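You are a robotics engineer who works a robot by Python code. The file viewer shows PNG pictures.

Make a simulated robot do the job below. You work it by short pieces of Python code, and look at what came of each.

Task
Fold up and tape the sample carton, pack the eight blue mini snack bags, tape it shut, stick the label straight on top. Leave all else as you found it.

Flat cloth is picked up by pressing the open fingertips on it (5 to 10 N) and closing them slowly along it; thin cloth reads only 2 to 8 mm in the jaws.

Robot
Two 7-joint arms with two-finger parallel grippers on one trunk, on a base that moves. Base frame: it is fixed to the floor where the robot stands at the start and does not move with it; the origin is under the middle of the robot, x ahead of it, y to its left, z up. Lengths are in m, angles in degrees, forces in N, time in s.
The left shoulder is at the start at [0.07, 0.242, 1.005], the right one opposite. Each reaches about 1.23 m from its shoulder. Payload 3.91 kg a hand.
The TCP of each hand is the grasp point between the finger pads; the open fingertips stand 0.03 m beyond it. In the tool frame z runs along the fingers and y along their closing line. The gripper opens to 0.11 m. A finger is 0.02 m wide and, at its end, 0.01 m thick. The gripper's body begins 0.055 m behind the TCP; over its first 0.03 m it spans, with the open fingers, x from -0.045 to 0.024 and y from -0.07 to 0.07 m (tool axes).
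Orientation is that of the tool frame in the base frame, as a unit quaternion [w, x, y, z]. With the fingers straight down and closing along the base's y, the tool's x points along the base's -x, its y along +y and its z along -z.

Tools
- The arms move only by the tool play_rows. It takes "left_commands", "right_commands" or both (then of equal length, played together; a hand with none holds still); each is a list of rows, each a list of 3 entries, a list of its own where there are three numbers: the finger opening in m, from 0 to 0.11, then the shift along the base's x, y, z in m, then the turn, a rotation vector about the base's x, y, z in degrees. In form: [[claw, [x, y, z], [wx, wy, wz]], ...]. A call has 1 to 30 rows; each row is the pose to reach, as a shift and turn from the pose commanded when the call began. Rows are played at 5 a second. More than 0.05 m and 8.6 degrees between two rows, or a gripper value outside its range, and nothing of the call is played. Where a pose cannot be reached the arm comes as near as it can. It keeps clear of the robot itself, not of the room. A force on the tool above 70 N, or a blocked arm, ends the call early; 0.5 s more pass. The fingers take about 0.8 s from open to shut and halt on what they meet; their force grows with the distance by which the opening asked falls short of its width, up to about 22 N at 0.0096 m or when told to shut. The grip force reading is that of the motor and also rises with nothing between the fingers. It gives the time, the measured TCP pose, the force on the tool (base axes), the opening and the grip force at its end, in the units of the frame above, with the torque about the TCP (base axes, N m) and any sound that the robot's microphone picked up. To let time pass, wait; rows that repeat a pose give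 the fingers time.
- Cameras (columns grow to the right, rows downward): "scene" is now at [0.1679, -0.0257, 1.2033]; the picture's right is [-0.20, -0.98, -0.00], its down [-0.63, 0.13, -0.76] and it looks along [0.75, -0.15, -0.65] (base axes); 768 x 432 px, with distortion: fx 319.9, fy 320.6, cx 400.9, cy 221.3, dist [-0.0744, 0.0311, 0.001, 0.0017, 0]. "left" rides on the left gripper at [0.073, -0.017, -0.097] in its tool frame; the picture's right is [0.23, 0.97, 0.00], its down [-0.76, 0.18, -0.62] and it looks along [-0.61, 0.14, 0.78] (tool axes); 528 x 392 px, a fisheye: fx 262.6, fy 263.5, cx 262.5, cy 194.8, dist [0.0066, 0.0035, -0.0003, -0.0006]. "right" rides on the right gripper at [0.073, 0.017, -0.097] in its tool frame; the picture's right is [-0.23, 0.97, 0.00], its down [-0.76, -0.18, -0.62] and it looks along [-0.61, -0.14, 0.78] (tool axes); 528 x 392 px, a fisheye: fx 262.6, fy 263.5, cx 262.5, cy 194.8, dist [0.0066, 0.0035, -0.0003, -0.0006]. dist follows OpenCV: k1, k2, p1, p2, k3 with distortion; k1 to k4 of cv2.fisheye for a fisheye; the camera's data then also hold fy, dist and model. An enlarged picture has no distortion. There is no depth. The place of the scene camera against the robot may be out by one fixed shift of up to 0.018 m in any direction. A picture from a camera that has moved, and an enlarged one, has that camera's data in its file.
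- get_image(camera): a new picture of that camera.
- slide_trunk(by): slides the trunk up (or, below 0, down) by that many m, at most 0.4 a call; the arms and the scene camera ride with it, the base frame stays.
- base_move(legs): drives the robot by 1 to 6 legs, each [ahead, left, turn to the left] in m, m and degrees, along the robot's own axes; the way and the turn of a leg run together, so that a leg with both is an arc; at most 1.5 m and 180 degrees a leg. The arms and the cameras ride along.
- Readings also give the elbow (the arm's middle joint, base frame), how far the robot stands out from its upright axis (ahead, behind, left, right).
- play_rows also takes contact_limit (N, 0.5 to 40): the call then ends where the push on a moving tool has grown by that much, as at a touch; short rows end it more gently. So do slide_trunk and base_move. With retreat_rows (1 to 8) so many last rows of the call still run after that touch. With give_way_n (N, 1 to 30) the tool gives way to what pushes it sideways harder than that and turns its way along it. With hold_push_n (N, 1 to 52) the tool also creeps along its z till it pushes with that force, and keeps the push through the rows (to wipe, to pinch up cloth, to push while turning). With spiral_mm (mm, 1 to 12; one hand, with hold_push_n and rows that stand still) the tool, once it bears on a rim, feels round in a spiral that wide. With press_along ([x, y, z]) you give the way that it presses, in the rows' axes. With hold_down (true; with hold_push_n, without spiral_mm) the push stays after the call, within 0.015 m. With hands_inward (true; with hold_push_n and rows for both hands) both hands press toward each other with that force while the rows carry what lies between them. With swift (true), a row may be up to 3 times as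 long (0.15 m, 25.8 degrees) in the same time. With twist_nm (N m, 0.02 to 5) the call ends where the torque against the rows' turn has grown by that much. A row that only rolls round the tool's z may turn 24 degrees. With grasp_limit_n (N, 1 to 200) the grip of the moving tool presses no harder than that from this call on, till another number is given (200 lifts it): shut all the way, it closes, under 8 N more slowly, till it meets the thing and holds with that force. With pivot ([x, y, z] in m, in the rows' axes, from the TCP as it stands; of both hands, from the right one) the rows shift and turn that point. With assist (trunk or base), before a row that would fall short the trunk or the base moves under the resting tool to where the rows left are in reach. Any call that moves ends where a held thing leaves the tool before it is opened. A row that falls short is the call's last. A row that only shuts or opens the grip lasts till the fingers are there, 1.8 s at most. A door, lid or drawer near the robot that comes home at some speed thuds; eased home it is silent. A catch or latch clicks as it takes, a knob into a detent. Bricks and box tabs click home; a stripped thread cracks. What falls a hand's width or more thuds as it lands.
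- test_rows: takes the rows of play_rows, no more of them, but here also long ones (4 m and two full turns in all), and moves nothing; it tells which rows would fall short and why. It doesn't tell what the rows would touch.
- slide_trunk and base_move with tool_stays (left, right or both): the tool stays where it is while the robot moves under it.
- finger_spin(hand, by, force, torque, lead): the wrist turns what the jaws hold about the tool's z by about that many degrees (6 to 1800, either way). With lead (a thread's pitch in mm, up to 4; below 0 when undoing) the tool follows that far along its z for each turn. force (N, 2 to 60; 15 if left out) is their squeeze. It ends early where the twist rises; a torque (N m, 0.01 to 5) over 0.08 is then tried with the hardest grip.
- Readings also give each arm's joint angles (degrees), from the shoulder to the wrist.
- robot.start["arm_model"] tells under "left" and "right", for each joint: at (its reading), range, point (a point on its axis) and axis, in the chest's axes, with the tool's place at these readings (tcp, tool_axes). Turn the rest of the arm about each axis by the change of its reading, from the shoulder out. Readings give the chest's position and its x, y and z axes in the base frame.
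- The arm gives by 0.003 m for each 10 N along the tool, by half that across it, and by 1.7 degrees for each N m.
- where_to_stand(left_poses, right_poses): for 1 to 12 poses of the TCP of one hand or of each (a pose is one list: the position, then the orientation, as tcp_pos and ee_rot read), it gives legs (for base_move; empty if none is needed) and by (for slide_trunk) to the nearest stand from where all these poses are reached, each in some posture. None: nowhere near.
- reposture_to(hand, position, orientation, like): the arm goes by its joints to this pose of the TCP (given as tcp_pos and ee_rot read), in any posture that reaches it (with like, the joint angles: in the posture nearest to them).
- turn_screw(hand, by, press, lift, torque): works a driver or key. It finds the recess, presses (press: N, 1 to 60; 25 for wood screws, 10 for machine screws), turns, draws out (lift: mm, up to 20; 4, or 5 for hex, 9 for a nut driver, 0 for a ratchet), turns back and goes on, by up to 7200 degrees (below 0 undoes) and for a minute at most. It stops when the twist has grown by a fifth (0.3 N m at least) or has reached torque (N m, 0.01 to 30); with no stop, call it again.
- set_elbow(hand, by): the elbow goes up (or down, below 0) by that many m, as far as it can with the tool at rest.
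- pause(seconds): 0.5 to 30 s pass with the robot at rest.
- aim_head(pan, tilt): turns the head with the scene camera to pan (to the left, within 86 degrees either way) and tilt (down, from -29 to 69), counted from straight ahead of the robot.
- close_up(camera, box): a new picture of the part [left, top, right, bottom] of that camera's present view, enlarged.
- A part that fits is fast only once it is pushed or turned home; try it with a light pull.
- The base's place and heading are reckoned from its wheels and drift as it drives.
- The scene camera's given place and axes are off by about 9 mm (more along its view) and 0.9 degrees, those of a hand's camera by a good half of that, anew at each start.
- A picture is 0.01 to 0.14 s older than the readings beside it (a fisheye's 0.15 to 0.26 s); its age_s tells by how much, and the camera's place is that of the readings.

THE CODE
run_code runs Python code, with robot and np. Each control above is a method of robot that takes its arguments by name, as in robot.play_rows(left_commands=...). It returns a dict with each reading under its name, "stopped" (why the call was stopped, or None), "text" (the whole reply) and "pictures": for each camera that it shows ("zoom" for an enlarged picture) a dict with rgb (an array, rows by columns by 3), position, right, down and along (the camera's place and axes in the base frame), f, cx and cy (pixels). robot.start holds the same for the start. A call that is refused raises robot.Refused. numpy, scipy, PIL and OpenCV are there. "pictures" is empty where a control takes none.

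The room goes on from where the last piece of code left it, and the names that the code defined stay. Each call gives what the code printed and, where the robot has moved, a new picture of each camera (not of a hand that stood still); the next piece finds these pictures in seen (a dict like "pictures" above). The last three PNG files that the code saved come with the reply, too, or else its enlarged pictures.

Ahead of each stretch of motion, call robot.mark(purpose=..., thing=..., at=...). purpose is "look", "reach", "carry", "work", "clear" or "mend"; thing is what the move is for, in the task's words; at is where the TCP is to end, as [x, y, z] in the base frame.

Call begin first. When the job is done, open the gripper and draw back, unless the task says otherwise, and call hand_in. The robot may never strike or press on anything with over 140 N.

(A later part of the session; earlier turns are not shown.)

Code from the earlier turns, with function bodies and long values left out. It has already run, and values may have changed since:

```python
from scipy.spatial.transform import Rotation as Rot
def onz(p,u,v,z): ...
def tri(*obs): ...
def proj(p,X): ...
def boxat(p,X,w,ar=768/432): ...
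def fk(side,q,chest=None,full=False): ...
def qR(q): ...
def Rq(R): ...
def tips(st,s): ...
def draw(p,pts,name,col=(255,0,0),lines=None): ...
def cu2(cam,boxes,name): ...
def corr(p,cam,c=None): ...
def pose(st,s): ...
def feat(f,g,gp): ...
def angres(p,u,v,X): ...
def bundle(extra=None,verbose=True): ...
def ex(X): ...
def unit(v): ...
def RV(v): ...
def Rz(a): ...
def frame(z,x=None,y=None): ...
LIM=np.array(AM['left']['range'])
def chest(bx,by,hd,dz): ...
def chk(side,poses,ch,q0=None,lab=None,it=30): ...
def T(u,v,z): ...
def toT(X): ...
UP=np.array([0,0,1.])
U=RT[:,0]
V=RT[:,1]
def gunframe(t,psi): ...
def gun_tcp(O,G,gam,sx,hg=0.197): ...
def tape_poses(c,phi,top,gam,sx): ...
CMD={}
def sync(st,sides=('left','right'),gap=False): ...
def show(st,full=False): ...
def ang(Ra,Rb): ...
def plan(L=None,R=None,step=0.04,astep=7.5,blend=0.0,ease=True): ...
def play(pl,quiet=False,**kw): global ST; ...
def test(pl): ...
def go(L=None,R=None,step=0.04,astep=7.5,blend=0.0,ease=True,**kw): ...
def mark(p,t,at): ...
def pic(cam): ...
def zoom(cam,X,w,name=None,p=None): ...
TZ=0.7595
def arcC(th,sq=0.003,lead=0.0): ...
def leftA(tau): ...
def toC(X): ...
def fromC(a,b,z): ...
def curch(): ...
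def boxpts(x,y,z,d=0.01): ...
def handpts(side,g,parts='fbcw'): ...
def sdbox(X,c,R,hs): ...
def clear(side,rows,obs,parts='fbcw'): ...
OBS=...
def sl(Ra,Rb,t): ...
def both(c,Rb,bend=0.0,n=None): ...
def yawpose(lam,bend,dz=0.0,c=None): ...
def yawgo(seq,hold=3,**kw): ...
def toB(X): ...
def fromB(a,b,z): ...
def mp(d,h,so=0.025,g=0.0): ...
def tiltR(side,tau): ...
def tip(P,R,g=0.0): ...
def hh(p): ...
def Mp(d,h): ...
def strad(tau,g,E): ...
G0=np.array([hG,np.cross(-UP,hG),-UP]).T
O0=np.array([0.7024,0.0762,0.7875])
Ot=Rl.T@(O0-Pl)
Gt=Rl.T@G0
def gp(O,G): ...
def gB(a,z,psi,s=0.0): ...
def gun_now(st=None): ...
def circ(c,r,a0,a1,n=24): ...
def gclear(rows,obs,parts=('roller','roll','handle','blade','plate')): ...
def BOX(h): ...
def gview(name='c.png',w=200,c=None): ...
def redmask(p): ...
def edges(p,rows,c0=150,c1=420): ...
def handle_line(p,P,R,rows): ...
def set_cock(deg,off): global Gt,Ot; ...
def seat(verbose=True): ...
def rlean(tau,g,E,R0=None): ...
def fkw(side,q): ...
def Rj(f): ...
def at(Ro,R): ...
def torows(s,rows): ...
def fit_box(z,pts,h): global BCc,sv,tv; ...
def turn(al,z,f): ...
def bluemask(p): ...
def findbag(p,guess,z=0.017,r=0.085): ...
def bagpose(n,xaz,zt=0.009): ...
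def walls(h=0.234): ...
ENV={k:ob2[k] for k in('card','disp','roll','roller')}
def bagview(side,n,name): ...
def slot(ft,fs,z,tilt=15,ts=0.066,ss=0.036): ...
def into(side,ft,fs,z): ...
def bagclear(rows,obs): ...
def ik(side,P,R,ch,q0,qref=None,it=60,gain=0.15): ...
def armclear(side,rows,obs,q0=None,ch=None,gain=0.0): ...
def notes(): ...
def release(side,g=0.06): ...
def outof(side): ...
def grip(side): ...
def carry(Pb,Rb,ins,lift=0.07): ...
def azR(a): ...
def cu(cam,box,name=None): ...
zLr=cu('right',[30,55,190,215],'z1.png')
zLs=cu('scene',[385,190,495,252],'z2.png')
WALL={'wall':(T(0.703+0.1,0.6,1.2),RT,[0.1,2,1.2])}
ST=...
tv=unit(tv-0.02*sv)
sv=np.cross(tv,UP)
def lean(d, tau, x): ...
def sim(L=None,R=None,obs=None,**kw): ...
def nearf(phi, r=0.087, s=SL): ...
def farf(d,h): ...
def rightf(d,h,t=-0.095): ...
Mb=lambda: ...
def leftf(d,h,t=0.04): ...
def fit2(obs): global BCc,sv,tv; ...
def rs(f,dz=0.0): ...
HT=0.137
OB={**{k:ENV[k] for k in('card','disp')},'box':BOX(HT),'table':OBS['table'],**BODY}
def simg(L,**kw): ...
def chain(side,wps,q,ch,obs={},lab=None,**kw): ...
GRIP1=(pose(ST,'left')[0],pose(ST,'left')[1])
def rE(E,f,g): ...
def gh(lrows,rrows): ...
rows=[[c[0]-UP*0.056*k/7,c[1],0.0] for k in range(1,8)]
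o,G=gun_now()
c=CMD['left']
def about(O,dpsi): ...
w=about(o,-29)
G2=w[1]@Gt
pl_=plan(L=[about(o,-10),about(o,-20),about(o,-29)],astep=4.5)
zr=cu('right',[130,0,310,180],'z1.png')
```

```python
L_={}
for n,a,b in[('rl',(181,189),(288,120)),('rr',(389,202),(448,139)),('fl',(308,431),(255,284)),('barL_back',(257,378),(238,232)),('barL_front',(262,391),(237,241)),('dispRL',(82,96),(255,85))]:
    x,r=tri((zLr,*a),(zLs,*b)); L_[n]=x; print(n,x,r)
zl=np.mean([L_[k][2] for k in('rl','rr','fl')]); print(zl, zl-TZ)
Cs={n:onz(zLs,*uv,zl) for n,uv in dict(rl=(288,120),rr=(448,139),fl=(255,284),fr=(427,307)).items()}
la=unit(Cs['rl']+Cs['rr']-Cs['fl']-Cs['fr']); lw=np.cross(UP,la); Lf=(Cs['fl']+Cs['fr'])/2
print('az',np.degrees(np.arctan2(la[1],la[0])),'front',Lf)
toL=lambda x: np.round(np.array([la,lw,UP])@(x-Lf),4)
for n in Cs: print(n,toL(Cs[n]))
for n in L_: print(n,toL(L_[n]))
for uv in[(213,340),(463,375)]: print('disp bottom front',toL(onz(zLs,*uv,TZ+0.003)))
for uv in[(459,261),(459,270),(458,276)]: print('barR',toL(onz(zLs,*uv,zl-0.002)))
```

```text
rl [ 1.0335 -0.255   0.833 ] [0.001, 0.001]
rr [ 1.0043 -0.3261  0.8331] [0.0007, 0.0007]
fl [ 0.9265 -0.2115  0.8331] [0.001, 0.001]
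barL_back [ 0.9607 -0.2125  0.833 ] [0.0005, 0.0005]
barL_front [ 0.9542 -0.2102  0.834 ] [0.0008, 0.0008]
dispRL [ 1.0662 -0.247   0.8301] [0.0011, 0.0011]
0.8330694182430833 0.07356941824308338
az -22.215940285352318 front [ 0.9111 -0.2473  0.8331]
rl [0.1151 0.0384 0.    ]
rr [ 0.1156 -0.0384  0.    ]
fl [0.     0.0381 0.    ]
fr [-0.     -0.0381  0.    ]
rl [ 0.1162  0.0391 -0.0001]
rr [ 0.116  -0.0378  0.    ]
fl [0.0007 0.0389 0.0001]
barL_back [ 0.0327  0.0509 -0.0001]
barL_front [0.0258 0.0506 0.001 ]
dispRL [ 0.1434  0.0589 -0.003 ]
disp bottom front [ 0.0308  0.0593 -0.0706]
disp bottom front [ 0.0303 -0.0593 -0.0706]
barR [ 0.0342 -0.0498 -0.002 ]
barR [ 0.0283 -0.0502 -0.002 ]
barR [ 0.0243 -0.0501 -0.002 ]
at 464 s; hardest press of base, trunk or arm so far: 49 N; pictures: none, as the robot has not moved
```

```python
LB=(Lf+la*0.0578,np.array([la,lw,UP]).T,[0.0578,0.0382,0.0003])
DISP={'disp':(Lf+la*0.088-UP*0.0375,np.array([la,lw,UP]).T,[0.058,0.06,0.0365]),'bar':(Lf+la*0.029-UP*0.002,np.array([la,lw,UP]).T,[0.004,0.051,0.002])}
def labgrip(th,p,xs,a=0.0105,w=-0.016):
    d=la*np.cos(np.radians(th))+lw*np.sin(np.radians(th)); z=d*np.cos(np.radians(p))-UP*np.sin(np.radians(p))
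    R=frame(z,x=xs*np.cross(d,UP)); return Lf+la*a+lw*w-z*0.03,R
def labframe(c,pitch,roll=0):   # label frame (long axis pointing to the far end), pitched far end down
    R=np.array([-tv,sv,UP]).T; R=RV(sv*pitch)@R; return c,R
Lc0,LR0=LB[0],LB[1]
def handfor(c,R,P0,R0): return c+R@(LR0.T@(P0-Lc0)),R@LR0.T@R0
print(np.linalg.det(np.array([-tv,sv,UP])),labframe(0,10)[1][:,0])
for th in(60,75,90):
  for xs in(1,-1):
    P0,R0=labgrip(th,3,xs); cpl=fromB(0,-0.047,HT+0.0578*np.sin(np.radians(11))); Pp,Rp=handfor(*labframe(cpl,11),P0,R0)
    print('=== th',th,'xs',xs,'turn from now',round(ang(CMD['right'][1],R0)))
    c=CMD['right']
    segs=[[(c[0]+UP*0.04-sv*0.03,c[1],0),(P0-R0[:,2]*0.08+UP*0.05,sl(c[1],R0,0.85),0.03),(P0-R0[:,2]*0.05,R0,0.03),(P0,R0,0.03)],[(P0+UP*0.05-la*0.02,R0,0),(P0+UP*0.13-la*0.12,sl(R0,Rp,.3),0),(Pp+UP*0.04,Rp,0),(Pp,Rp,0)]]
    q=np.array(ST['right_joint angles']); C=list(c)
    for w in segs:
        pl=plan(R=w,blend=0.6); CMD['right']=list(pl['right'][-1]); q=armclear('right',pl['right'],{'box':BOX(HT),'table':OBS['table']},q0=q,gain=0.03); clear('right',pl['right'],{'box':BOX(HT),'table':OBS['table'],**DISP})
    CMD['right']=C
```

```text
1.0000000000000002 [ 0.9704 -0.1677 -0.1736]
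=== th 60 xs 1 turn from now 64
right forearm {'box': -0.047, 'table': 0.038} q end [  26.   18.  -17.   69.  106.  -35. -172.] elbow [ 0.24 -0.41  0.87] margin [91. 41. 75. 40. 37. 58.  0.] err 0.000
right {'box': (0.0006, 11), 'table': (0.0081, 12), 'disp': (0.0112, 12), 'bar': (0.0126, 12)}
right forearm {'box': -0.051, 'table': 0.048} q end [ -20.   44.    1.  121.  113.  -40. -153.] elbow [-0.14 -0.59  0.94] margin [ 46.  42. 122.  21.  51.  75.   2.] err 0.000
right {'box': (-0.0162, 2), 'table': (0.0263, 0), 'disp': (0.0186, 0), 'bar': (0.0136, 0)}
=== th 60 xs -1 turn from now 161
right forearm {'box': -0.047, 'table': 0.038} q end [  26.   18.  -18.   69.  -73.   35. -172.] elbow [ 0.24 -0.41  0.87] margin [91. 41. 58. 38. 57. 57.  0.] err 0.000
right {'box': (-0.0203, 20), 'table': (0.0081, 24), 'disp': (0.0112, 24), 'bar': (0.0126, 24)}
right forearm {'box': -0.051, 'table': 0.05} q end [ -20.   46.   -0.  121.  -65.   38. -155.] elbow [-0.13 -0.6   0.95] margin [ 46.  42. 120.  21.  74.  77.   2.] err 0.000
right {'box': (-0.0162, 2), 'table': (0.0263, 0), 'disp': (0.0186, 0), 'bar': (0.0136, 0)}
=== th 75 xs 1 turn from now 55
right forearm {'box': -0.026, 'table': 0.038} q end [  31.   12.   -7.   59.  101.  -59. -172.] elbow [ 0.29 -0.37  0.88] margin [95. 35. 75. 40. 34. 56.  0.] err 0.000
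right {'box': (0.0105, 0), 'table': (0.0081, 11), 'disp': (0.01, 11), 'bar': (0.0121, 11)}
right forearm {'box': -0.029, 'table': 0.054} q end [ -11.   28.   10.  114.  109.  -72. -152.] elbow [-0.09 -0.48  0.85] margin [ 55.  35. 137.  28.  55.  43.   0.] err 0.000
right {'box': (-0.002, 9), 'table': (0.0263, 0), 'disp': (0.0174, 0), 'bar': (0.0124, 0)}
=== th 75 xs -1 turn from now 167
right forearm {'box': -0.024, 'table': 0.038} q end [  31.   13.   -9.   59.  -77.   58. -172.] elbow [ 0.29 -0.38  0.89] margin [80. 36. 24. 39. 56. 57.  0.] err 0.000
right {'box': (-0.0076, 13), 'table': (0.0081, 25), 'disp': (0.01, 25), 'bar': (0.0121, 25)}
right forearm {'box': -0.027, 'table': 0.056} q end [ -12.   31.    8.  114.  -69.   69. -154.] elbow [-0.09 -0.5   0.86] margin [ 54.  36. 137.  28.  79.  46.   0.] err 0.000
right {'box': (-0.0048, 9), 'table': (0.0263, 0), 'disp': (0.0174, 0), 'bar': (0.0124, 0)}
=== th 90 xs 1 turn from now 50
right forearm {'box': -0.036, 'table': 0.038} q end [  39.   10.   -2.   45.   97.  -80. -172.] elbow [ 0.35 -0.36  0.93] margin [104.  33.  75.  40.  36.  35.   0.] err 0.000
right {'box': (0.0113, 0), 'table': (0.0081, 11), 'disp': (0.0085, 10), 'bar': (0.01, 11)}
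right forearm {'box': -0.045, 'table': 0.056} q end [  -4.   22.   12.  107.  111.  -93. -153.] elbow [-0.02 -0.43  0.82] margin [ 62.  32. 134.  35.  53.  22.   0.] err 0.000
right {'box': (-0.0051, 9), 'table': (0.0262, 0), 'disp': (0.0158, 0), 'bar': (0.0108, 0)}
=== th 90 xs -1 turn from now 174
right forearm {'box': -0.043, 'table': 0.038} q end [ 39.   9.   1.  45.  94. -81.  -5.] elbow [ 0.35 -0.35  0.93] margin [90. 32. 75. 39. 56. 32.  0.] err 0.012
right {'box': (0.0029, 12), 'table': (0.0081, 26), 'disp': (0.0085, 25), 'bar': (0.01, 26)}
right forearm {'box': -0.047, 'table': 0.056} q end [ -4.  22.  12. 107. 111. -92.  27.] elbow [-0.02 -0.44  0.82] margin [ 62.  32. 135.  35.  52.  23. 141.] err 0.000
right {'box': (-0.0079, 9), 'table': (0.0262, 0), 'disp': (0.0158, 0), 'bar': (0.0108, 0)}
at 464 s; hardest press of base, trunk or arm so far: 49 N; pictures: none, as the robot has not moved
```

```python
def scan(side,P,R,obs,ch=None,N=300,seed=0):
    ch=ch or curch(); rng=np.random.default_rng(seed); sol=[]
    for i in range(N):
        q0=np.array([rng.uniform(10,90),rng.uniform(10,80),rng.uniform(-110,0),rng.uniform(40,120),rng.uniform(-160,160),rng.uniform(-100,100),rng.uniform(-170,170)])
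        q,ep,er,el=ik(side,P,R,ch,q0,it=30,gain=0)
        if ep<0.001 and er<0.5:
            w=P-R[:,2]*0.19; f=np.linspace(0,1,30); pts=w+(el-w)*f[:,None]
            cl=min(float((sdbox(pts,np.array(c),Rr_,np.array(hs))-(0.047+0.018*f)).min()) for c,Rr_,hs in obs.values())
            sol.append((np.round(q),np.round(el,2),round(cl,3),round(np.minimum(q-LIM[:,0],LIM[:,1]-q).min())))
    return sol
FO={'box':BOX(HT),'table':OBS['table']}
for th in(75,90):
  for xs in(1,-1):
    P0,R0=labgrip(th,3,xs); Pp,Rp=handfor(*labframe(cpl,11),P0,R0)
    for nm,(P,R) in(('pick',(P0,R0)),('place',(Pp,Rp))):
        s_=[x for x in scan('right',P,R,FO,N=70) if x[2]>0.02 and x[3]>8 and x[1][0]>0.02]
        print('==',th,xs,nm)
        for br in(1,-1):
            b=sorted([x for x in s_ if np.sign(x[0][5])==br],key=lambda x:x[1][2])
            for x in([b[0],b[len(b)//2],b[-1]] if b else []): print('  ',*x)
```

```text
== 75 1 pick
   [  74.   32. -123.   59.   55.   48.  -58.] [ 0.42 -0.54  1.17] 0.021 24
   [  79.   29. -134.   59.   66.   53.  -62.] [ 0.44 -0.52  1.2 ] 0.022 13
   [  79.   29. -134.   59.   66.   53.  -62.] [ 0.44 -0.52  1.2 ] 0.022 13
   [  74.   33. -121.   59. -127.  -48.  122.] [ 0.41 -0.54  1.17] 0.021 26
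   [  78.   30. -133.   59. -115.  -52.  119.] [ 0.44 -0.52  1.2 ] 0.022 14
   [  79.   29. -134.   59. -114.  -53.  119.] [ 0.44 -0.52  1.2 ] 0.022 13
== 75 1 place
   [ 28.  76. -66. 114.   2.  36. -29.] [ 0.03 -0.75  1.19] 0.13 30
   [ 47.  77. -89. 114.  11.  37. -38.] [ 0.05 -0.76  1.22] 0.13 30
   [  88.   73. -137.  114.   32.   41.  -55.] [ 0.12 -0.76  1.29] 0.13 10
== 75 -1 pick
   [  72.   33. -118.   59.   50.   47.  124.] [ 0.41 -0.55  1.16] 0.021 29
   [  75.   32. -123.   59.   56.   49.  122.] [ 0.42 -0.54  1.18] 0.021 24
   [  79.   29. -135.   59.   67.   53.  118.] [ 0.44 -0.52  1.2 ] 0.022 12
   [  71.   34. -115.   59. -132.  -46.  -55.] [ 0.4  -0.55  1.15] 0.021 32
   [  71.   34. -115.   59. -132.  -46.  -55.] [ 0.4  -0.55  1.15] 0.021 32
   [  71.   34. -115.   59. -132.  -46.  -55.] [ 0.4  -0.55  1.15] 0.021 32
== 75 -1 place
   [ 37.  77. -77. 114.   6.  37. 147.] [ 0.04 -0.76  1.2 ] 0.13 25
   [ 55.  77. -97. 114.  14.  37. 140.] [ 0.06 -0.76  1.23] 0.13 30
   [  77.   75. -122.  114.   25.   39.  131.] [ 0.1  -0.76  1.26] 0.13 25
== 90 1 pick
   [ 48.  26. -53.  45. -32.  63. -16.] [ 0.36 -0.48  1.  ] 0.021 43
   [ 53.  29. -70.  45. -14.  60. -23.] [ 0.37 -0.5   1.04] 0.029 43
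   [  71.   28. -119.   45.   35.   63.  -42.] [ 0.43 -0.5   1.15] 0.038 28
   [ 48.  27. -54.  45. 149. -63. 163.] [ 0.36 -0.49  1.01] 0.021 9
   [  68.   29. -111.   45. -154.  -62.  141.] [ 0.42 -0.51  1.13] 0.038 10
   [  77.   24. -138.   45. -127.  -68.  133.] [ 0.46 -0.48  1.18] 0.038 9
== 90 1 place
   [ 16.  69. -47. 107. -19.  55. -11.] [ 0.03 -0.73  1.11] 0.13 37
   [ 44.  73. -81. 107.  -4.  53. -24.] [ 0.08 -0.75  1.19] 0.13 37
   [  88.   68. -135.  107.   19.   55.  -44.] [ 0.17 -0.74  1.29] 0.13 12
== 90 -1 pick
   [ 51.  28. -62.  45. -22.  61. 160.] [ 0.36 -0.5   1.02] 0.025 12
   [  67.   29. -107.   45.   22.   61.  143.] [ 0.42 -0.51  1.12] 0.038 29
   [  73.   27. -126.   45.   41.   65.  136.] [ 0.44 -0.5   1.16] 0.038 21
   [ 48.  27. -55.  45. 150. -62. -17.] [ 0.36 -0.49  1.01] 0.021 14
   [  71.   28. -119.   45. -145.  -63.  -42.] [ 0.43 -0.5   1.15] 0.038 19
   [  71.   28. -119.   45. -145.  -63.  -42.] [ 0.43 -0.5   1.15] 0.038 19
== 90 -1 place
   [ 31.  72. -65. 107. -10.  53. 161.] [ 0.06 -0.74  1.16] 0.13 11
   [  65.   73. -106.  107.    5.   53.  148.] [ 0.11 -0.75  1.23] 0.13 24
   [  87.   68. -134.  107.   18.   55.  136.] [ 0.16 -0.74  1.28] 0.13 13
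at 464 s; hardest press of base, trunk or arm so far: 49 N; pictures: none, as the robot has not moved
```

```python
c=CMD['left']; qa=np.array(ST['left_joint angles']); print(qa)
Pend,Rend=GRIP1[0]+UP*0.001,GRIP1[1]
qe=ik('left',Pend+UP*0.12,Rend,curch(),[78,46,-102,98,68,-94,-27],it=20,gain=0)[0]
def Fj(f): return fkw('left',qa+(qe-qa)*f)[:2]
w1=(c[0]-tv*0.035+UP*0.004,c[1],0.0)
wl=[w1,(c[0]-tv*0.03+UP*0.07+sv*0.03,sl(c[1],Fj(0.1)[1],1.0),0.0)]
for f,dz in((0.3,0.07),(0.5,0.05),(0.7,0.03),(0.88,0.01)):
    P,R=Fj(f); wl.append((P+UP*dz,R,0.0))
wl+=[(Pend+UP*0.09,Rend,0.0),(Pend+UP*0.02,Rend,0.0)]
for w in wl: print(np.round(w[0],3),'roller',np.round(w[0]+w[1]@Ot,3))
cr=CMD['right']; Pr1=cr[0]+UP*0.075-sv*0.06
fr=[0,0.35,0.8,1,1,1,1,1]
wr=[(cr[0]+(Pr1-cr[0])*f,cr[1],0.0 if f<0.5 else 0.03) for f in fr]
pl_=plan(L=wl,R=wr,blend=0.9,astep=8); n=len(pl_['left']); print(n)
OB2={**{k:OB[k] for k in('card','box','table')},**DISP,'label':LB,'r2':(np.array([0.935,0.44,TZ+.02]),Rz(80),[.062,.045,.02])}
gclear(pl_['left'],OB2); clear('left',pl_['left'],OB2); armclear('left',pl_['left'],OB2); gh(pl_['left'],pl_['right']); test(pl_)
```

```text
[ 36.8   1.7 -41.   70.9 134.6 -39.1 121.8]
[ 0.825 -0.318  1.003] roller [ 0.741 -0.309  0.834]
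[ 0.825 -0.288  1.069] roller [ 0.83  -0.247  0.884]
[ 0.716 -0.258  1.051] roller [ 0.87  -0.203  0.957]
[ 0.709 -0.153  0.978] roller [ 0.893 -0.175  1.017]
[ 0.725 -0.001  0.924] roller [ 0.832 -0.132  1.008]
[0.738 0.156 0.905] roller [ 0.75  -0.028  0.946]
[0.738 0.262 0.883] roller [0.692 0.078 0.878]
[0.738 0.262 0.813] roller [0.692 0.078 0.808]
34
gun {'card': (0.0893, 15), 'box': (0.0065, 0), 'table': (0.0194, 33), 'disp': (0.0907, 7), 'bar': (0.086, 7), 'label': (0.0657, 6), 'r2': (0.1228, 33)}
left {'card': (0.113, 1), 'box': (0.0571, 0), 'table': (0.0222, 33), 'disp': (0.1173, 1), 'bar': (0.1135, 1), 'label': (0.0985, 1), 'r2': (0.164, 33)}
left forearm {'card': 0.121, 'box': 0.06, 'table': 0.097, 'disp': 0.162, 'bar': 0.158, 'label': 0.14, 'r2': 0.263} q end [ 65.  45. -92.  94.  58. -94. -31.] elbow [0.46 0.57 1.15] margin [102.  23.  55.  46.  29.  17.  52.] err 0.000
gun+hand to right hand 0.064 0
34 rows; every row is in reach
at 464 s; hardest press of base, trunk or arm so far: 49 N; pictures: scene
```

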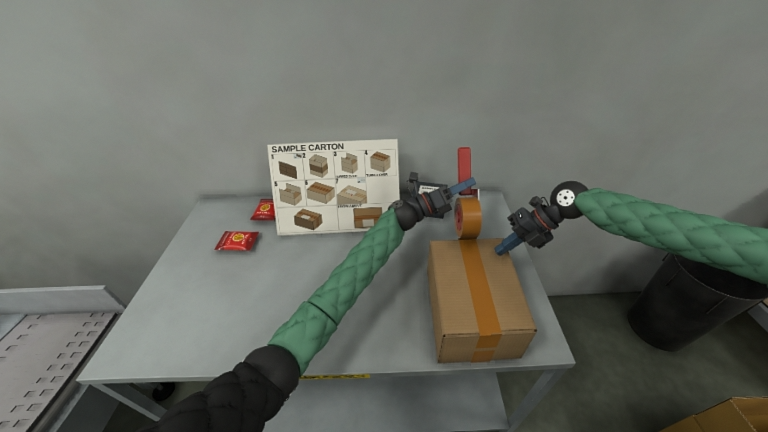

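```python
mark('carry','tape gun',Pend)
play(plan(L=[w1],step=0.016),quiet=True); notes(); seat(); gview('c.png',200)
zr=cu('right',[130,0,310,180],'z1.png')
```

```text
[] gaps 0.0231 0.0 21.7 17.2 t 465.2
cock 3.48 off 0.0031 n 19
roller [-0.1929 -0.0015  0.0736] psi 37.0 Fbox [-0.7713  0.2348 -4.3   ] Ms -0.25 | R [ 4.2785  0.6815 16.2   ] [-0.0839 -0.0875  0.1621]
at 465 s; hardest press of base, trunk or arm so far: 49 N; pictures: scene, left, c.png, z1.png
```

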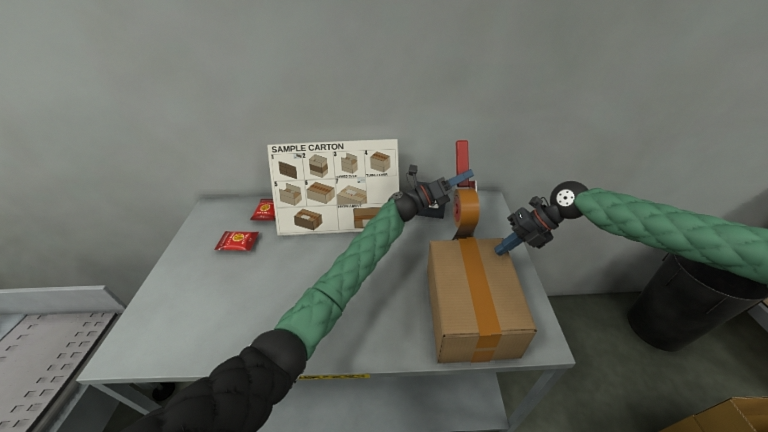

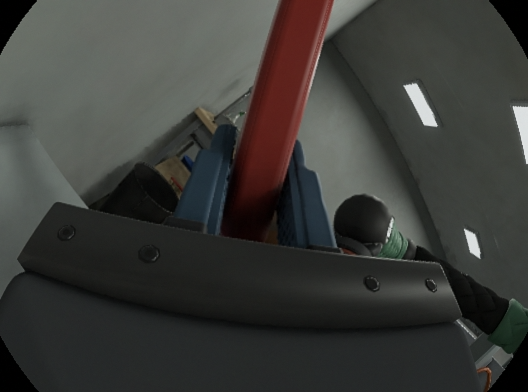

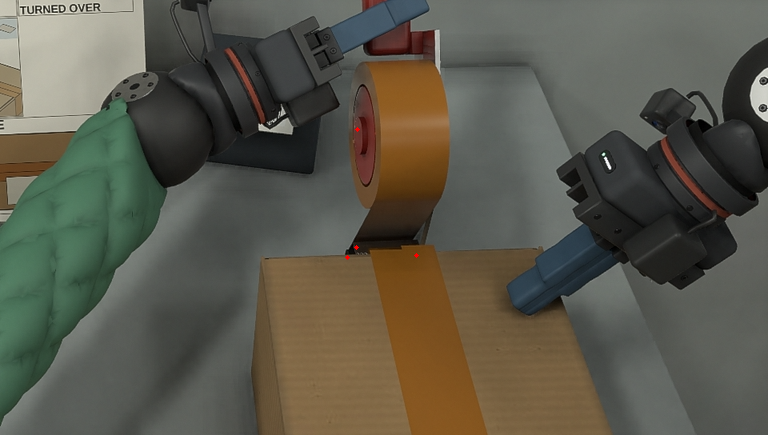

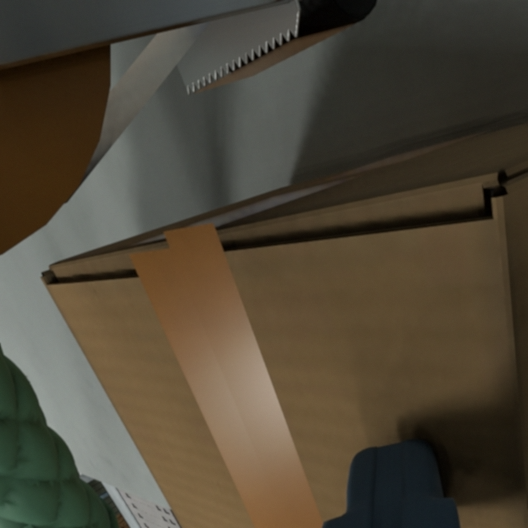

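```python
wl2=wl[1:]; wr=[(cr[0]+(Pr1-cr[0])*f,cr[1],0.0 if f<0.5 else 0.03) for f in[0.45,1,1,1,1,1,1]]
pl_=plan(L=wl2,R=wr,blend=0.9,astep=8.4); n=len(pl_['left']); print(n)
gclear(pl_['left'],OB2); gh(pl_['left'],pl_['right'])
play(pl_); notes(); seat()
o,G=gun_now(); print('roller',o,O0,'a axis',G[:,2],'h',G[:,0])
zg=cu('scene',[222,225,352,305]); draw(zg,[o+G@x for x in([0,0,0.0275],[0,0,-0.0275],[.1047,.06,-.03],[.291,.024,-.016],[.291,.024,.016],[.178,.015,.029])],'z1.png')
zs=cu('scene',[420,225,550,370],'z2.png')
```

```text
32
gun {'card': (0.0897, 13), 'box': (0.0289, 0), 'table': (0.0194, 31), 'disp': (0.0903, 6), 'bar': (0.0856, 6), 'label': (0.065, 5), 'r2': (0.122, 31)}
gun+hand to right hand 0.082 0
L P [0.7375 0.2617 0.8143] T [0.2604 0.7881 0.8143] z [ 0.    0.44 -0.9 ] x [-0.    0.9   0.44] gap 0.0220 gf 22.1 F [-0.1, 0.1, -3.2] M [0.28, 0.08, -0.04] q [66, 45, -92, 96, 57, -95, -29] el [0.46 0.57 1.15]
R P [ 0.6055 -0.4354  0.9898] T [0.2391 0.079  0.9898] z [ 0.1   0.61 -0.78] x [ 0.99 -0.17 -0.  ] gap 0.0293 gf 0.0 F [-0.1, -0.4, 0.1] M [-0.02, 0.0, 0.01] q [56, 71, -69, 106, 111, -62, -154] el [ 0.12 -0.75  1.22]
t 472.9 stopped None base [-0.044, 0.0249, -6.2] chest [-0.0327, 0.0189, 1.3205]
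  > left joints allow a turn about the tool's z of: [150.0, -220.0]
  > right joints allow a turn about the tool's z of: [330.0, -20.0]
  > hardest press of base, trunk or arm so far: 49 N
  > stops so far: 2, the hardest at 76 N
[] gaps 0.022 0.0293 22.1 0.0 t 472.9
cock 0.70 off -0.0010 n 19
roller [0.6985 0.0761 0.8059] [0.7024 0.0762 0.7875] a axis [ 0.0034  0.0175 -0.9998] h [0.0111 0.9998 0.0175]
at 473 s; hardest press of base, trunk or arm so far: 49 N; pictures: scene, right, left, z1.png, z2.png
```

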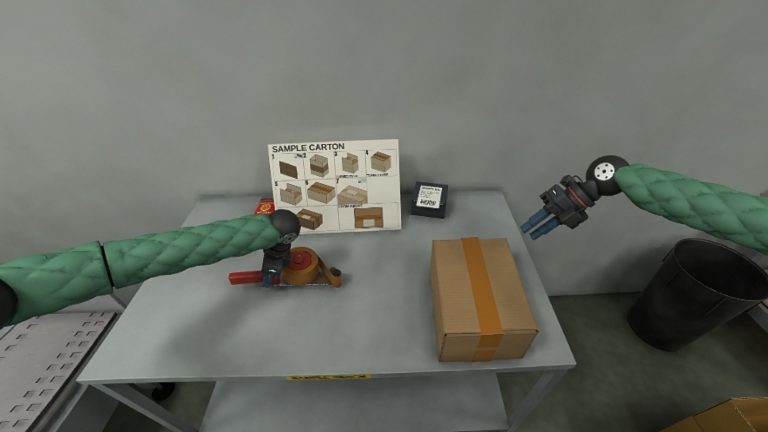

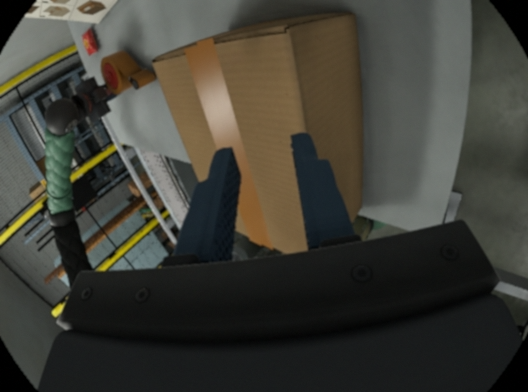

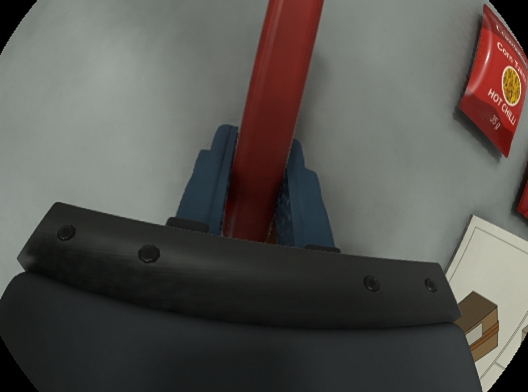

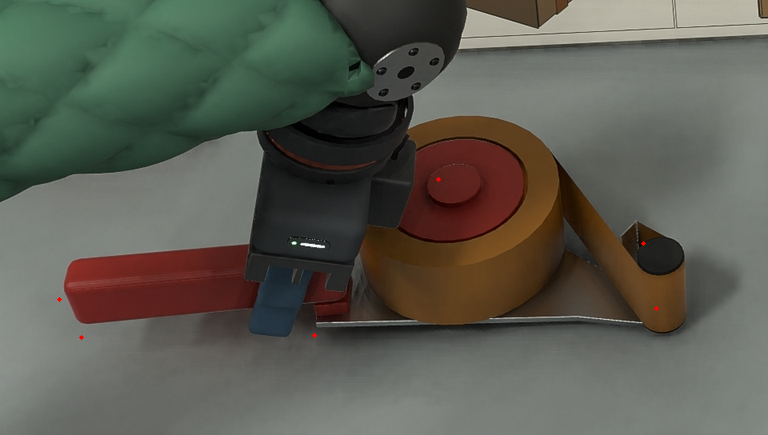

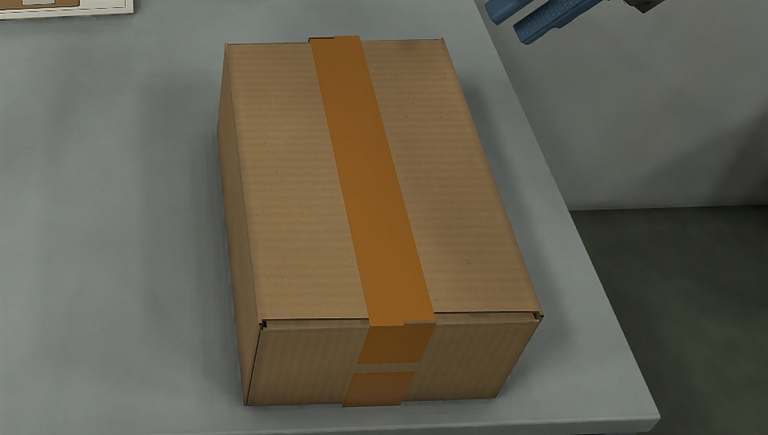

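```python
from scipy.optimize import least_squares
mp=np.array([[0,0,-0.0275],[.1047,.06,-.032],[.178,.015,.029],[.29,.025,-.013],[.29,.025,.014]]); ip=np.array([[660,255],[454,183],[317,326],[65,288],[80,321]])
piv=o+G@[0.186,0.0355,0]
def mod(x):
    Rd=RV(G[:,1]*x[0])@RV(G[:,2]*x[4]); return piv+G@x[1:4]+Rd@(o-piv),Rd@G
def res(x):
    o2,G2=mod(x); return np.r_[np.concatenate([proj(zg,o2+G2@m)-i for m,i in zip(mp,ip)]),x[1:4]*[600,1500,1000],x[4]]
r=least_squares(res,np.zeros(5)); print(r.x,np.round(r.fun,1))
o2,G2=mod(r.x); print('roller bottom over bench',(o2+G2@[0,0,0.029])[2]-TZ,'plate corner',(o2+G2@[.178,.015,.029])[2]-TZ,'a',G2[:,2],'o',o2)
```

```text
[ 6.2183 -0.0039  0.0009 -0.0013 -1.5825] [ 0.1  0.3 -1.3 -3.1 -1.   5.9  2.  -0.9 -0.5 -0.8 -2.3  1.4 -1.3 -1.6]
roller bottom over bench -0.001336658599424445 plate corner 0.02111590098084104 a [ 0.0045  0.1257 -0.9921] o [0.7047 0.0727 0.7869]
at 473 s; hardest press of base, trunk or arm so far: 49 N; pictures: none, as the robot has not moved
```

```python
play(plan(L=[(Pend+UP*0.001,Rend,0.0)],step=0.006),quiet=True,contact_limit=12); notes(); print(ST['left_wrist_force'],ST['left_wrist_torque'],pose(ST,'left')[0])
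mark('clear','tape gun',Pend+UP*0.1)
release('left',0.046)
zg=cu('scene',[222,225,352,305]); draw(zg,[O0+G0@x for x in([0,0,0.0275],[0,0,-0.0275],[.1047,.06,-.03],[.291,.024,-.016],[.291,.024,.016],[.178,.015,.029])],'z1.png')
```

```text
[] gaps 0.022 0.0293 21.6 0.1 t 474.2
[-0.5, 1.0, 0.3] [-0.49, 0.2, -0.03] [0.7378 0.262  0.7969]
[] gaps 0.0458 0.0293 0.0 0.0 t 475.4
at 475 s; hardest press of base, trunk or arm so far: 49 N; pictures: scene, left, z1.png
```

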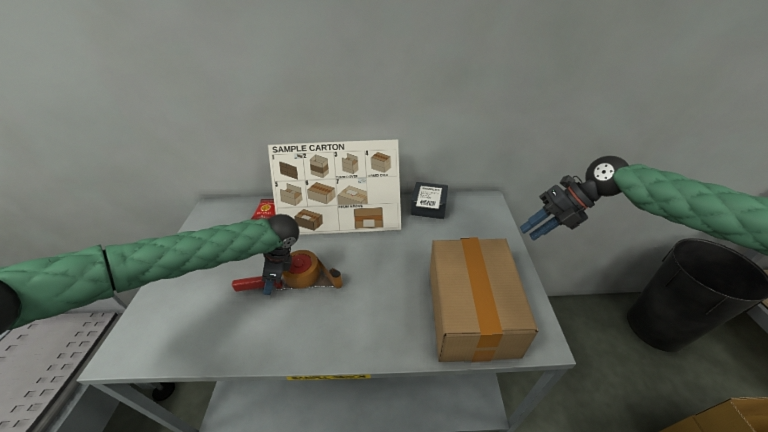

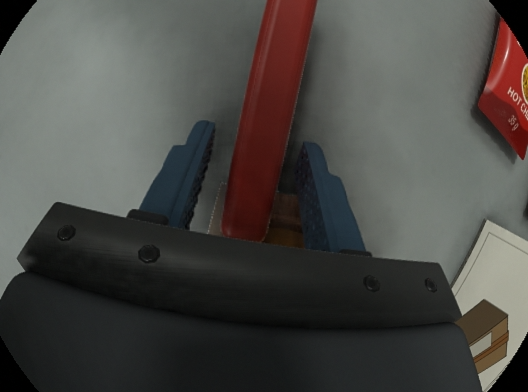

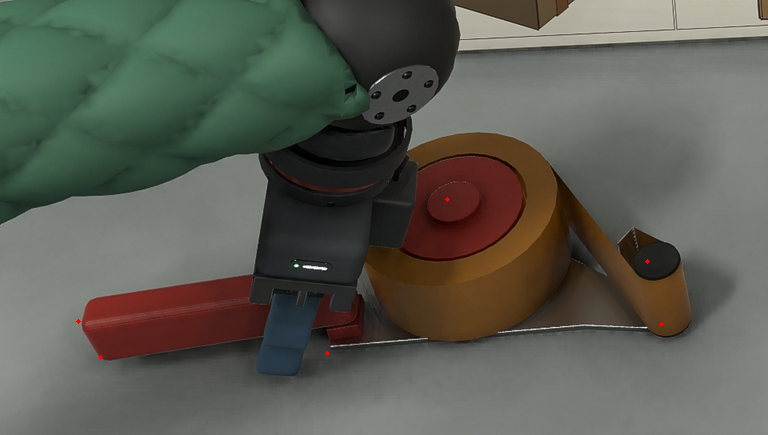

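```python
zl2=cu('scene',[385,170,475,221]); 
cs=[Lf+la*a+lw*w for a,w in((0,.038),(0,-.038),(.1155,-.038),(.1155,.038))]
draw(zl2,cs,'z1.png'); print([np.round(proj(zl2,c)) for c in cs])
P0,R0=labgrip(90,3,1)
Ppre=P0-R0[:,2]*0.09+UP*0.08
qpre,ep,er,el=ik('right',Ppre,R0,curch(),[60,36,-88,55,3,58,-30],it=30,gain=0); print(np.round(qpre),ep,el)
q0=np.array(ST['right_joint angles']); rows=[]
for f in np.linspace(0,1,13):
    P,R=fkw('right',q0+(qpre-q0)*f)[:2]; rows.append([P,R,0.03]); print(np.round(P,3),end=' ')
clear('right',rows,{'box':BOX(HT),'table':OBS['table'],**DISP,**WALL})
```

```text
[array([265., 306.]), array([455., 329.]), array([483., 157.]), array([306., 137.])]
[ 64.  42. -88.  57.   3.  59. -26.] 8.400361489980555e-16 [ 0.3435 -0.5992  1.1344]
[ 0.599 -0.432  0.999] [ 0.66  -0.453  0.976] [ 0.716 -0.474  0.961] [ 0.767 -0.492  0.955] [ 0.81  -0.504  0.955] [ 0.846 -0.509  0.96 ] [ 0.874 -0.505  0.966] [ 0.893 -0.493  0.972] [ 0.904 -0.473  0.974] [ 0.907 -0.449  0.97 ] [ 0.901 -0.422  0.959] [ 0.888 -0.397  0.942] [ 0.87  -0.377  0.919] right {'box': (0.0642, 1), 'table': (0.0928, 12), 'disp': (0.0775, 12), 'bar': (0.0821, 12), 'wall': (0.1289, 11)}
at 475 s; hardest press of base, trunk or arm so far: 49 N; pictures: z1.png
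```

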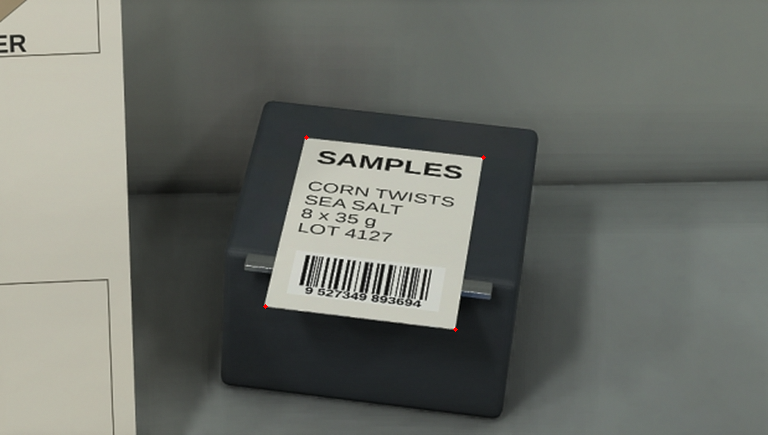

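```python
def quat(R): x,y,z_,w=Rot.from_matrix(R).as_quat(); return [float(w),float(x),float(y),float(z_)]
mark('reach','label',P0)
ST=robot.reposture_to(hand='right',position=[float(x) for x in Ppre],orientation=quat(R0),like=[float(x) for x in qpre]); g_=CMD['right'][2]; sync(ST,('right',)); CMD['right'][2]=0.03; show(ST); notes()
```

```text
L P [0.7369 0.2624 0.7968] T [0.2597 0.7887 0.7968] z [-0.    0.41 -0.91] x [0.   0.91 0.41] gap 0.0458 gf 0.1 F [0.1, 0.4, 0.2] M [-0.02, -0.01, 0.01] q [65, 46, -93, 95, 58, -92, -29] el [0.46 0.57 1.15]
R P [ 0.8676 -0.376   0.9195] T [0.4887 0.1786 0.9195] z [ 0.38  0.92 -0.05] x [ 0.92 -0.38 -0.  ] gap 0.0293 gf 0.1 F [0.2, -0.6, 0.0] M [-0.01, 0.01, 0.03] q [64, 44, -88, 61, 3, 57, -26] el [ 0.33 -0.61  1.14]
t 479.5 stopped None base [-0.044, 0.0249, -6.2] chest [-0.0297, 0.0199, 1.3213]
  > hardest press of base, trunk or arm so far: 49 N
  > stops so far: 2, the hardest at 76 N
[] gaps 0.0458 0.0293 0.1 0.1 t 479.5
at 480 s; hardest press of base, trunk or arm so far: 49 N; pictures: scene, right
```

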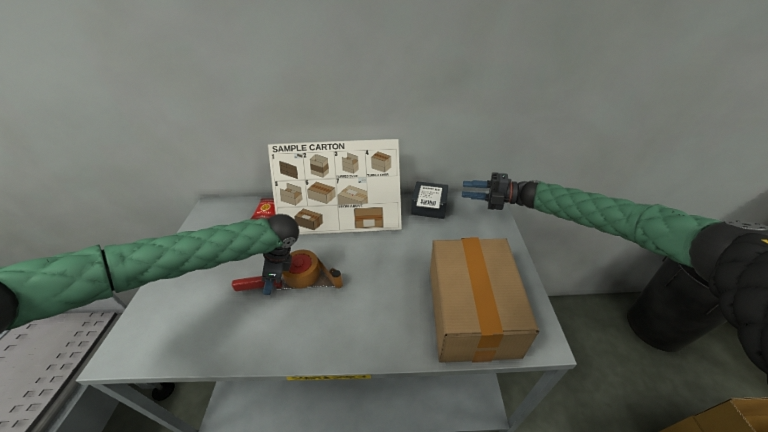

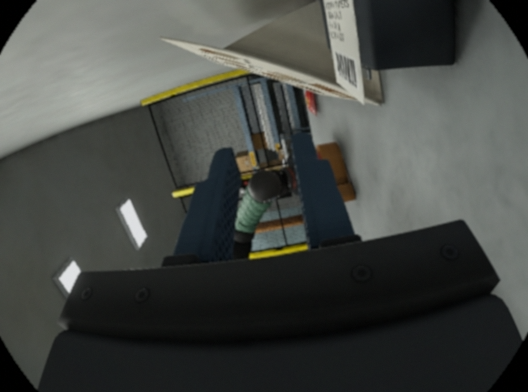

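```python
cl=CMD['left']; Rpin=frame(-UP,x=tv); PLw=fromB(-0.03,0.27,0.235)
wl=[(cl[0]+UP*0.06,cl[1],0.046),(cl[0]+UP*0.15-V*0.06-U*0.01,sl(cl[1],Rpin,0.3),0.04),(PLw,Rpin,0.036)]
Pq=P0-R0[:,2]*0.037
wr=[(Pq-R0[:,2]*0.04+UP*0.055,R0,0.03),(Pq-R0[:,2]*0.02+UP*0.015,R0,0.03),(Pq,R0,0.03)]
pl_=plan(L=wl,R=wr,blend=0.7); print(len(pl_['left']))
clear('left',pl_['left'],ENV); clear('right',pl_['right'],{'box':BOX(HT),'table':OBS['table'],**DISP,'label':LB}); armclear('right',pl_['right'],FO); test(pl_)
play(pl_); notes()
zr=cu('right',[170,40,370,240]); draw(zr,cs,'z1.png')
zl2=cu('scene',[405,170,515,232]); P_,R_,_=pose(ST,'right'); draw(zl2,cs+[P_+R_@[x,y,0.03] for x in(-.01,.01) for y in(-.015,.015)],'z2.png')
```

```text
14
left {'card': (0.1602, 0), 'disp': (0.3467, 13), 'roll': (0.0104, 0), 'roller': (0.0844, 0), 'handle': (0.008, 0)}
right {'box': (0.1274, 0), 'table': (0.0101, 13), 'disp': (0.0095, 11), 'bar': (0.0099, 11), 'label': (0.0201, 13)}
right forearm {'box': 0.063, 'table': 0.04} q end [ 60.  33. -88.  47.   4.  61. -30.] elbow [ 0.38 -0.54  1.09] margin [107.  56.  59.  45. 160.  54. 142.] err 0.000
14 rows; every row is in reach
L P [ 0.6226 -0.0141  0.9952] T [0.1901 0.4978 0.9952] z [-0.   -0.01 -1.  ] x [-0.99  0.16  0.  ] gap 0.0358 gf 0.0 F [-0.3, 0.4, -0.2] M [0.03, -0.02, 0.02] q [62, 33, -72, 114, 69, -100, 72] el [0.5  0.47 1.11]
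R P [ 0.8915 -0.3284  0.836 ] T [0.5048 0.2294 0.836 ] z [ 0.37  0.93 -0.05] x [ 0.93 -0.37 -0.  ] gap 0.0293 gf 0.1 F [-0.2, -0.3, 0.0] M [-0.01, -0.01, 0.01] q [60, 34, -87, 49, 3, 60, -30] el [ 0.37 -0.54  1.09]
t 482.9 stopped None base [-0.044, 0.0249, -6.2] chest [-0.0313, 0.0201, 1.3214]
  > left joints allow a turn about the tool's z of: [240.0, -110.0]
  > right joints allow a turn about the tool's z of: [220.0, -160.0]
  > hardest press of base, trunk or arm so far: 49 N
  > stops so far: 2, the hardest at 76 N
[] gaps 0.0358 0.0293 0.0 0.1 t 482.9
at 483 s; hardest press of base, trunk or arm so far: 49 N; pictures: scene, right, left, z1.png, z2.png
```

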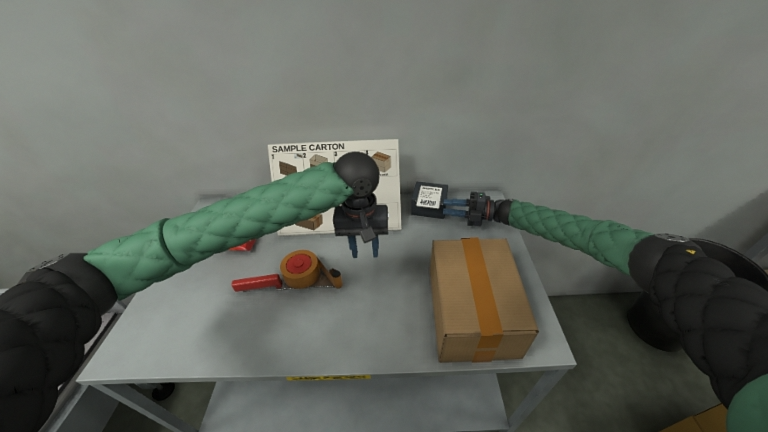

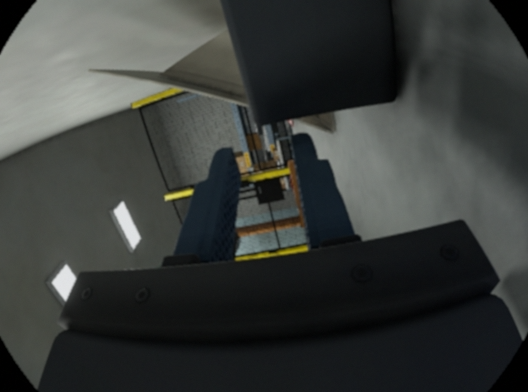

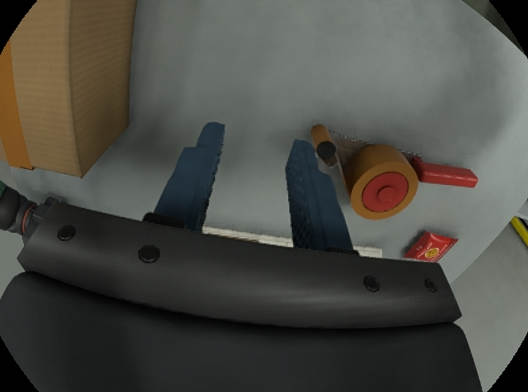

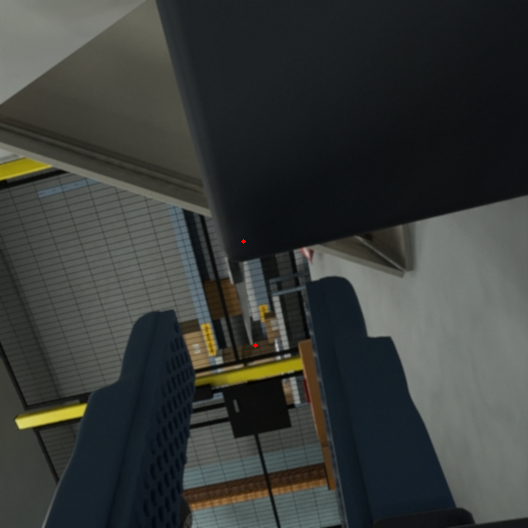

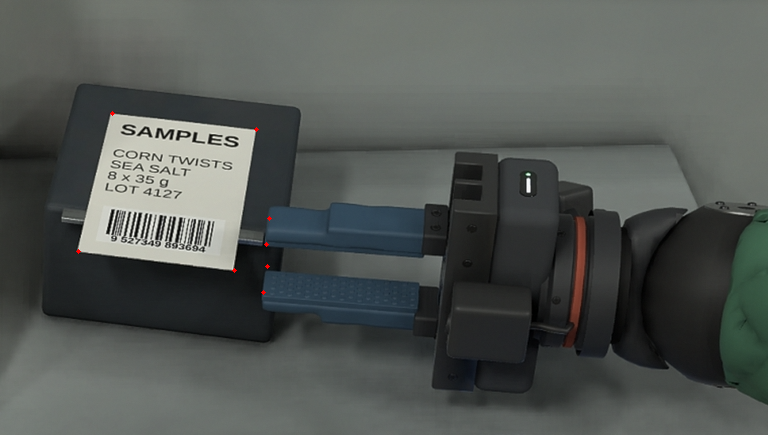

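```python
Pg=P0+la*0.001
play(plan(R=[(Pg,R0,0.016)],step=0.014),quiet=True); notes(); print(ST['right_wrist_force'])
if np.linalg.norm(ST['right_wrist_force'])<3:
    play({'right':[[Pg,R0,0.0]]},grasp_limit_n=200); notes()
zl2=cu('scene',[405,170,515,232]); P_,R_,_=pose(ST,'right'); draw(zl2,cs,'z2.png')
zr=cu('right',[170,40,370,240]); draw(zr,cs,'z1.png')
```

```text
[] gaps 0.0358 0.0155 0.1 0.1 t 484.1
[0.1, 0.5, 0.0]
L P [ 0.624  -0.0142  0.9949] T [0.1915 0.4979 0.9949] z [-0.01 -0.01 -1.  ] x [-0.99  0.16  0.01] gap 0.0358 gf 0.1 F [0.3, 0.1, 0.1] M [0.04, -0.02, -0.04] q [62, 33, -72, 114, 69, -100, 72] el [0.5  0.47 1.11]
R P [ 0.9073 -0.295   0.8346] T [0.5152 0.2649 0.8346] z [ 0.37  0.93 -0.02] x [ 0.93 -0.37 -0.  ] gap 0.0037 gf 22.2 F [3.4, -0.5, -0.5] M [0.7, -0.26, -0.14] q [59, 31, -86, 46, 3, 60, -30] el [ 0.39 -0.52  1.08]
t 485.1 stopped None base [-0.044, 0.0249, -6.2] chest [-0.0298, 0.0194, 1.3215]
  > right joints allow a turn about the tool's z of: [220.0, -150.0]
  > hardest press of base, trunk or arm so far: 49 N
  > stops so far: 2, the hardest at 76 N
[] gaps 0.0358 0.0037 0.1 22.2 t 485.1
at 485 s; hardest press of base, trunk or arm so far: 49 N; pictures: scene, right, z2.png, z1.png
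```

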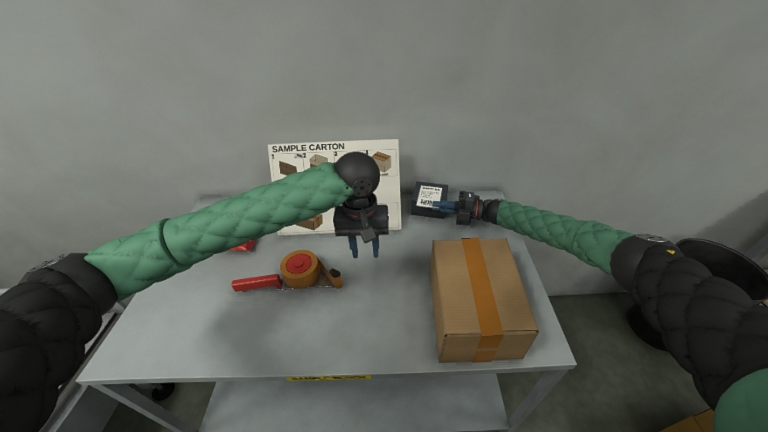

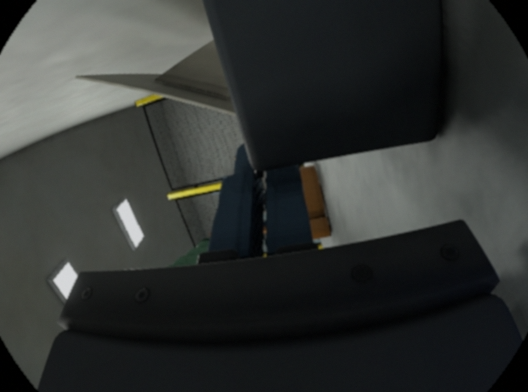

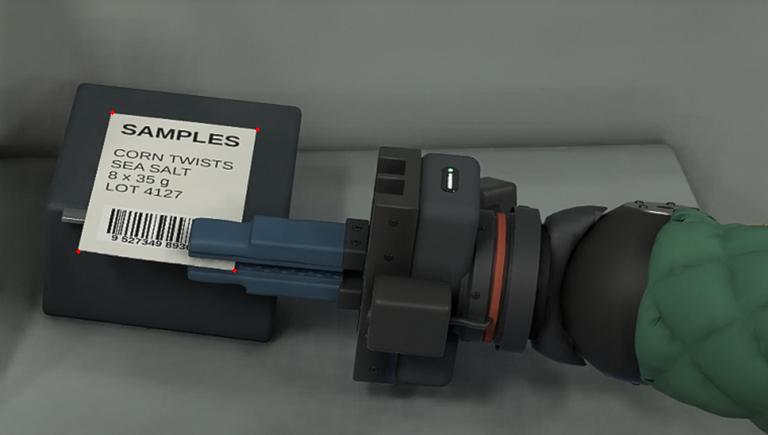

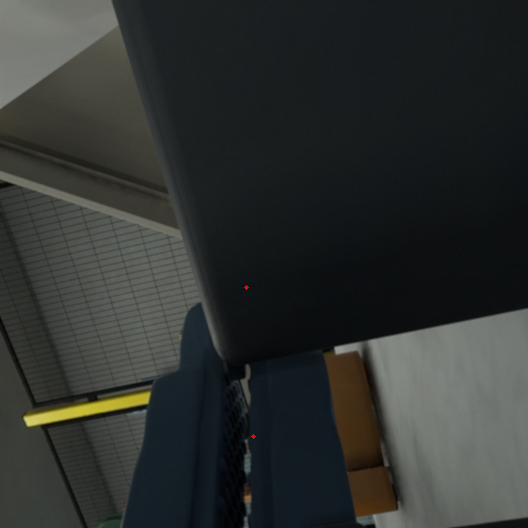

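```python
c=CMD['right']
mark('work','label',c[0]-la*0.02+UP*0.012)
play(plan(R=[(c[0]-la*0.02+UP*0.012,c[1],0.0)],step=0.005,ease=False),quiet=True,contact_limit=14); notes(); print(ST['right_wrist_force'],ST['right_wrist_torque'],pose(ST,'right')[0])
zl2=cu('scene',[405,170,515,232]); draw(zl2,cs,'z2.png')
```

```text
** call ended off its aim or stopped
["stopped in row 3 (right hand): the force on the tool changed by as much as was asked; the commanded pose now lies on the row's line, as far along as the tool got"] gaps 0.0358 0.0032 0.0 22.2 t 486.3
[-2.7, 0.6, -4.8] [0.62, -0.19, -0.13] [ 0.8995 -0.2938  0.8345]
at 486 s; hardest press of base, trunk or arm so far: 49 N; pictures: scene, right, z2.png
```

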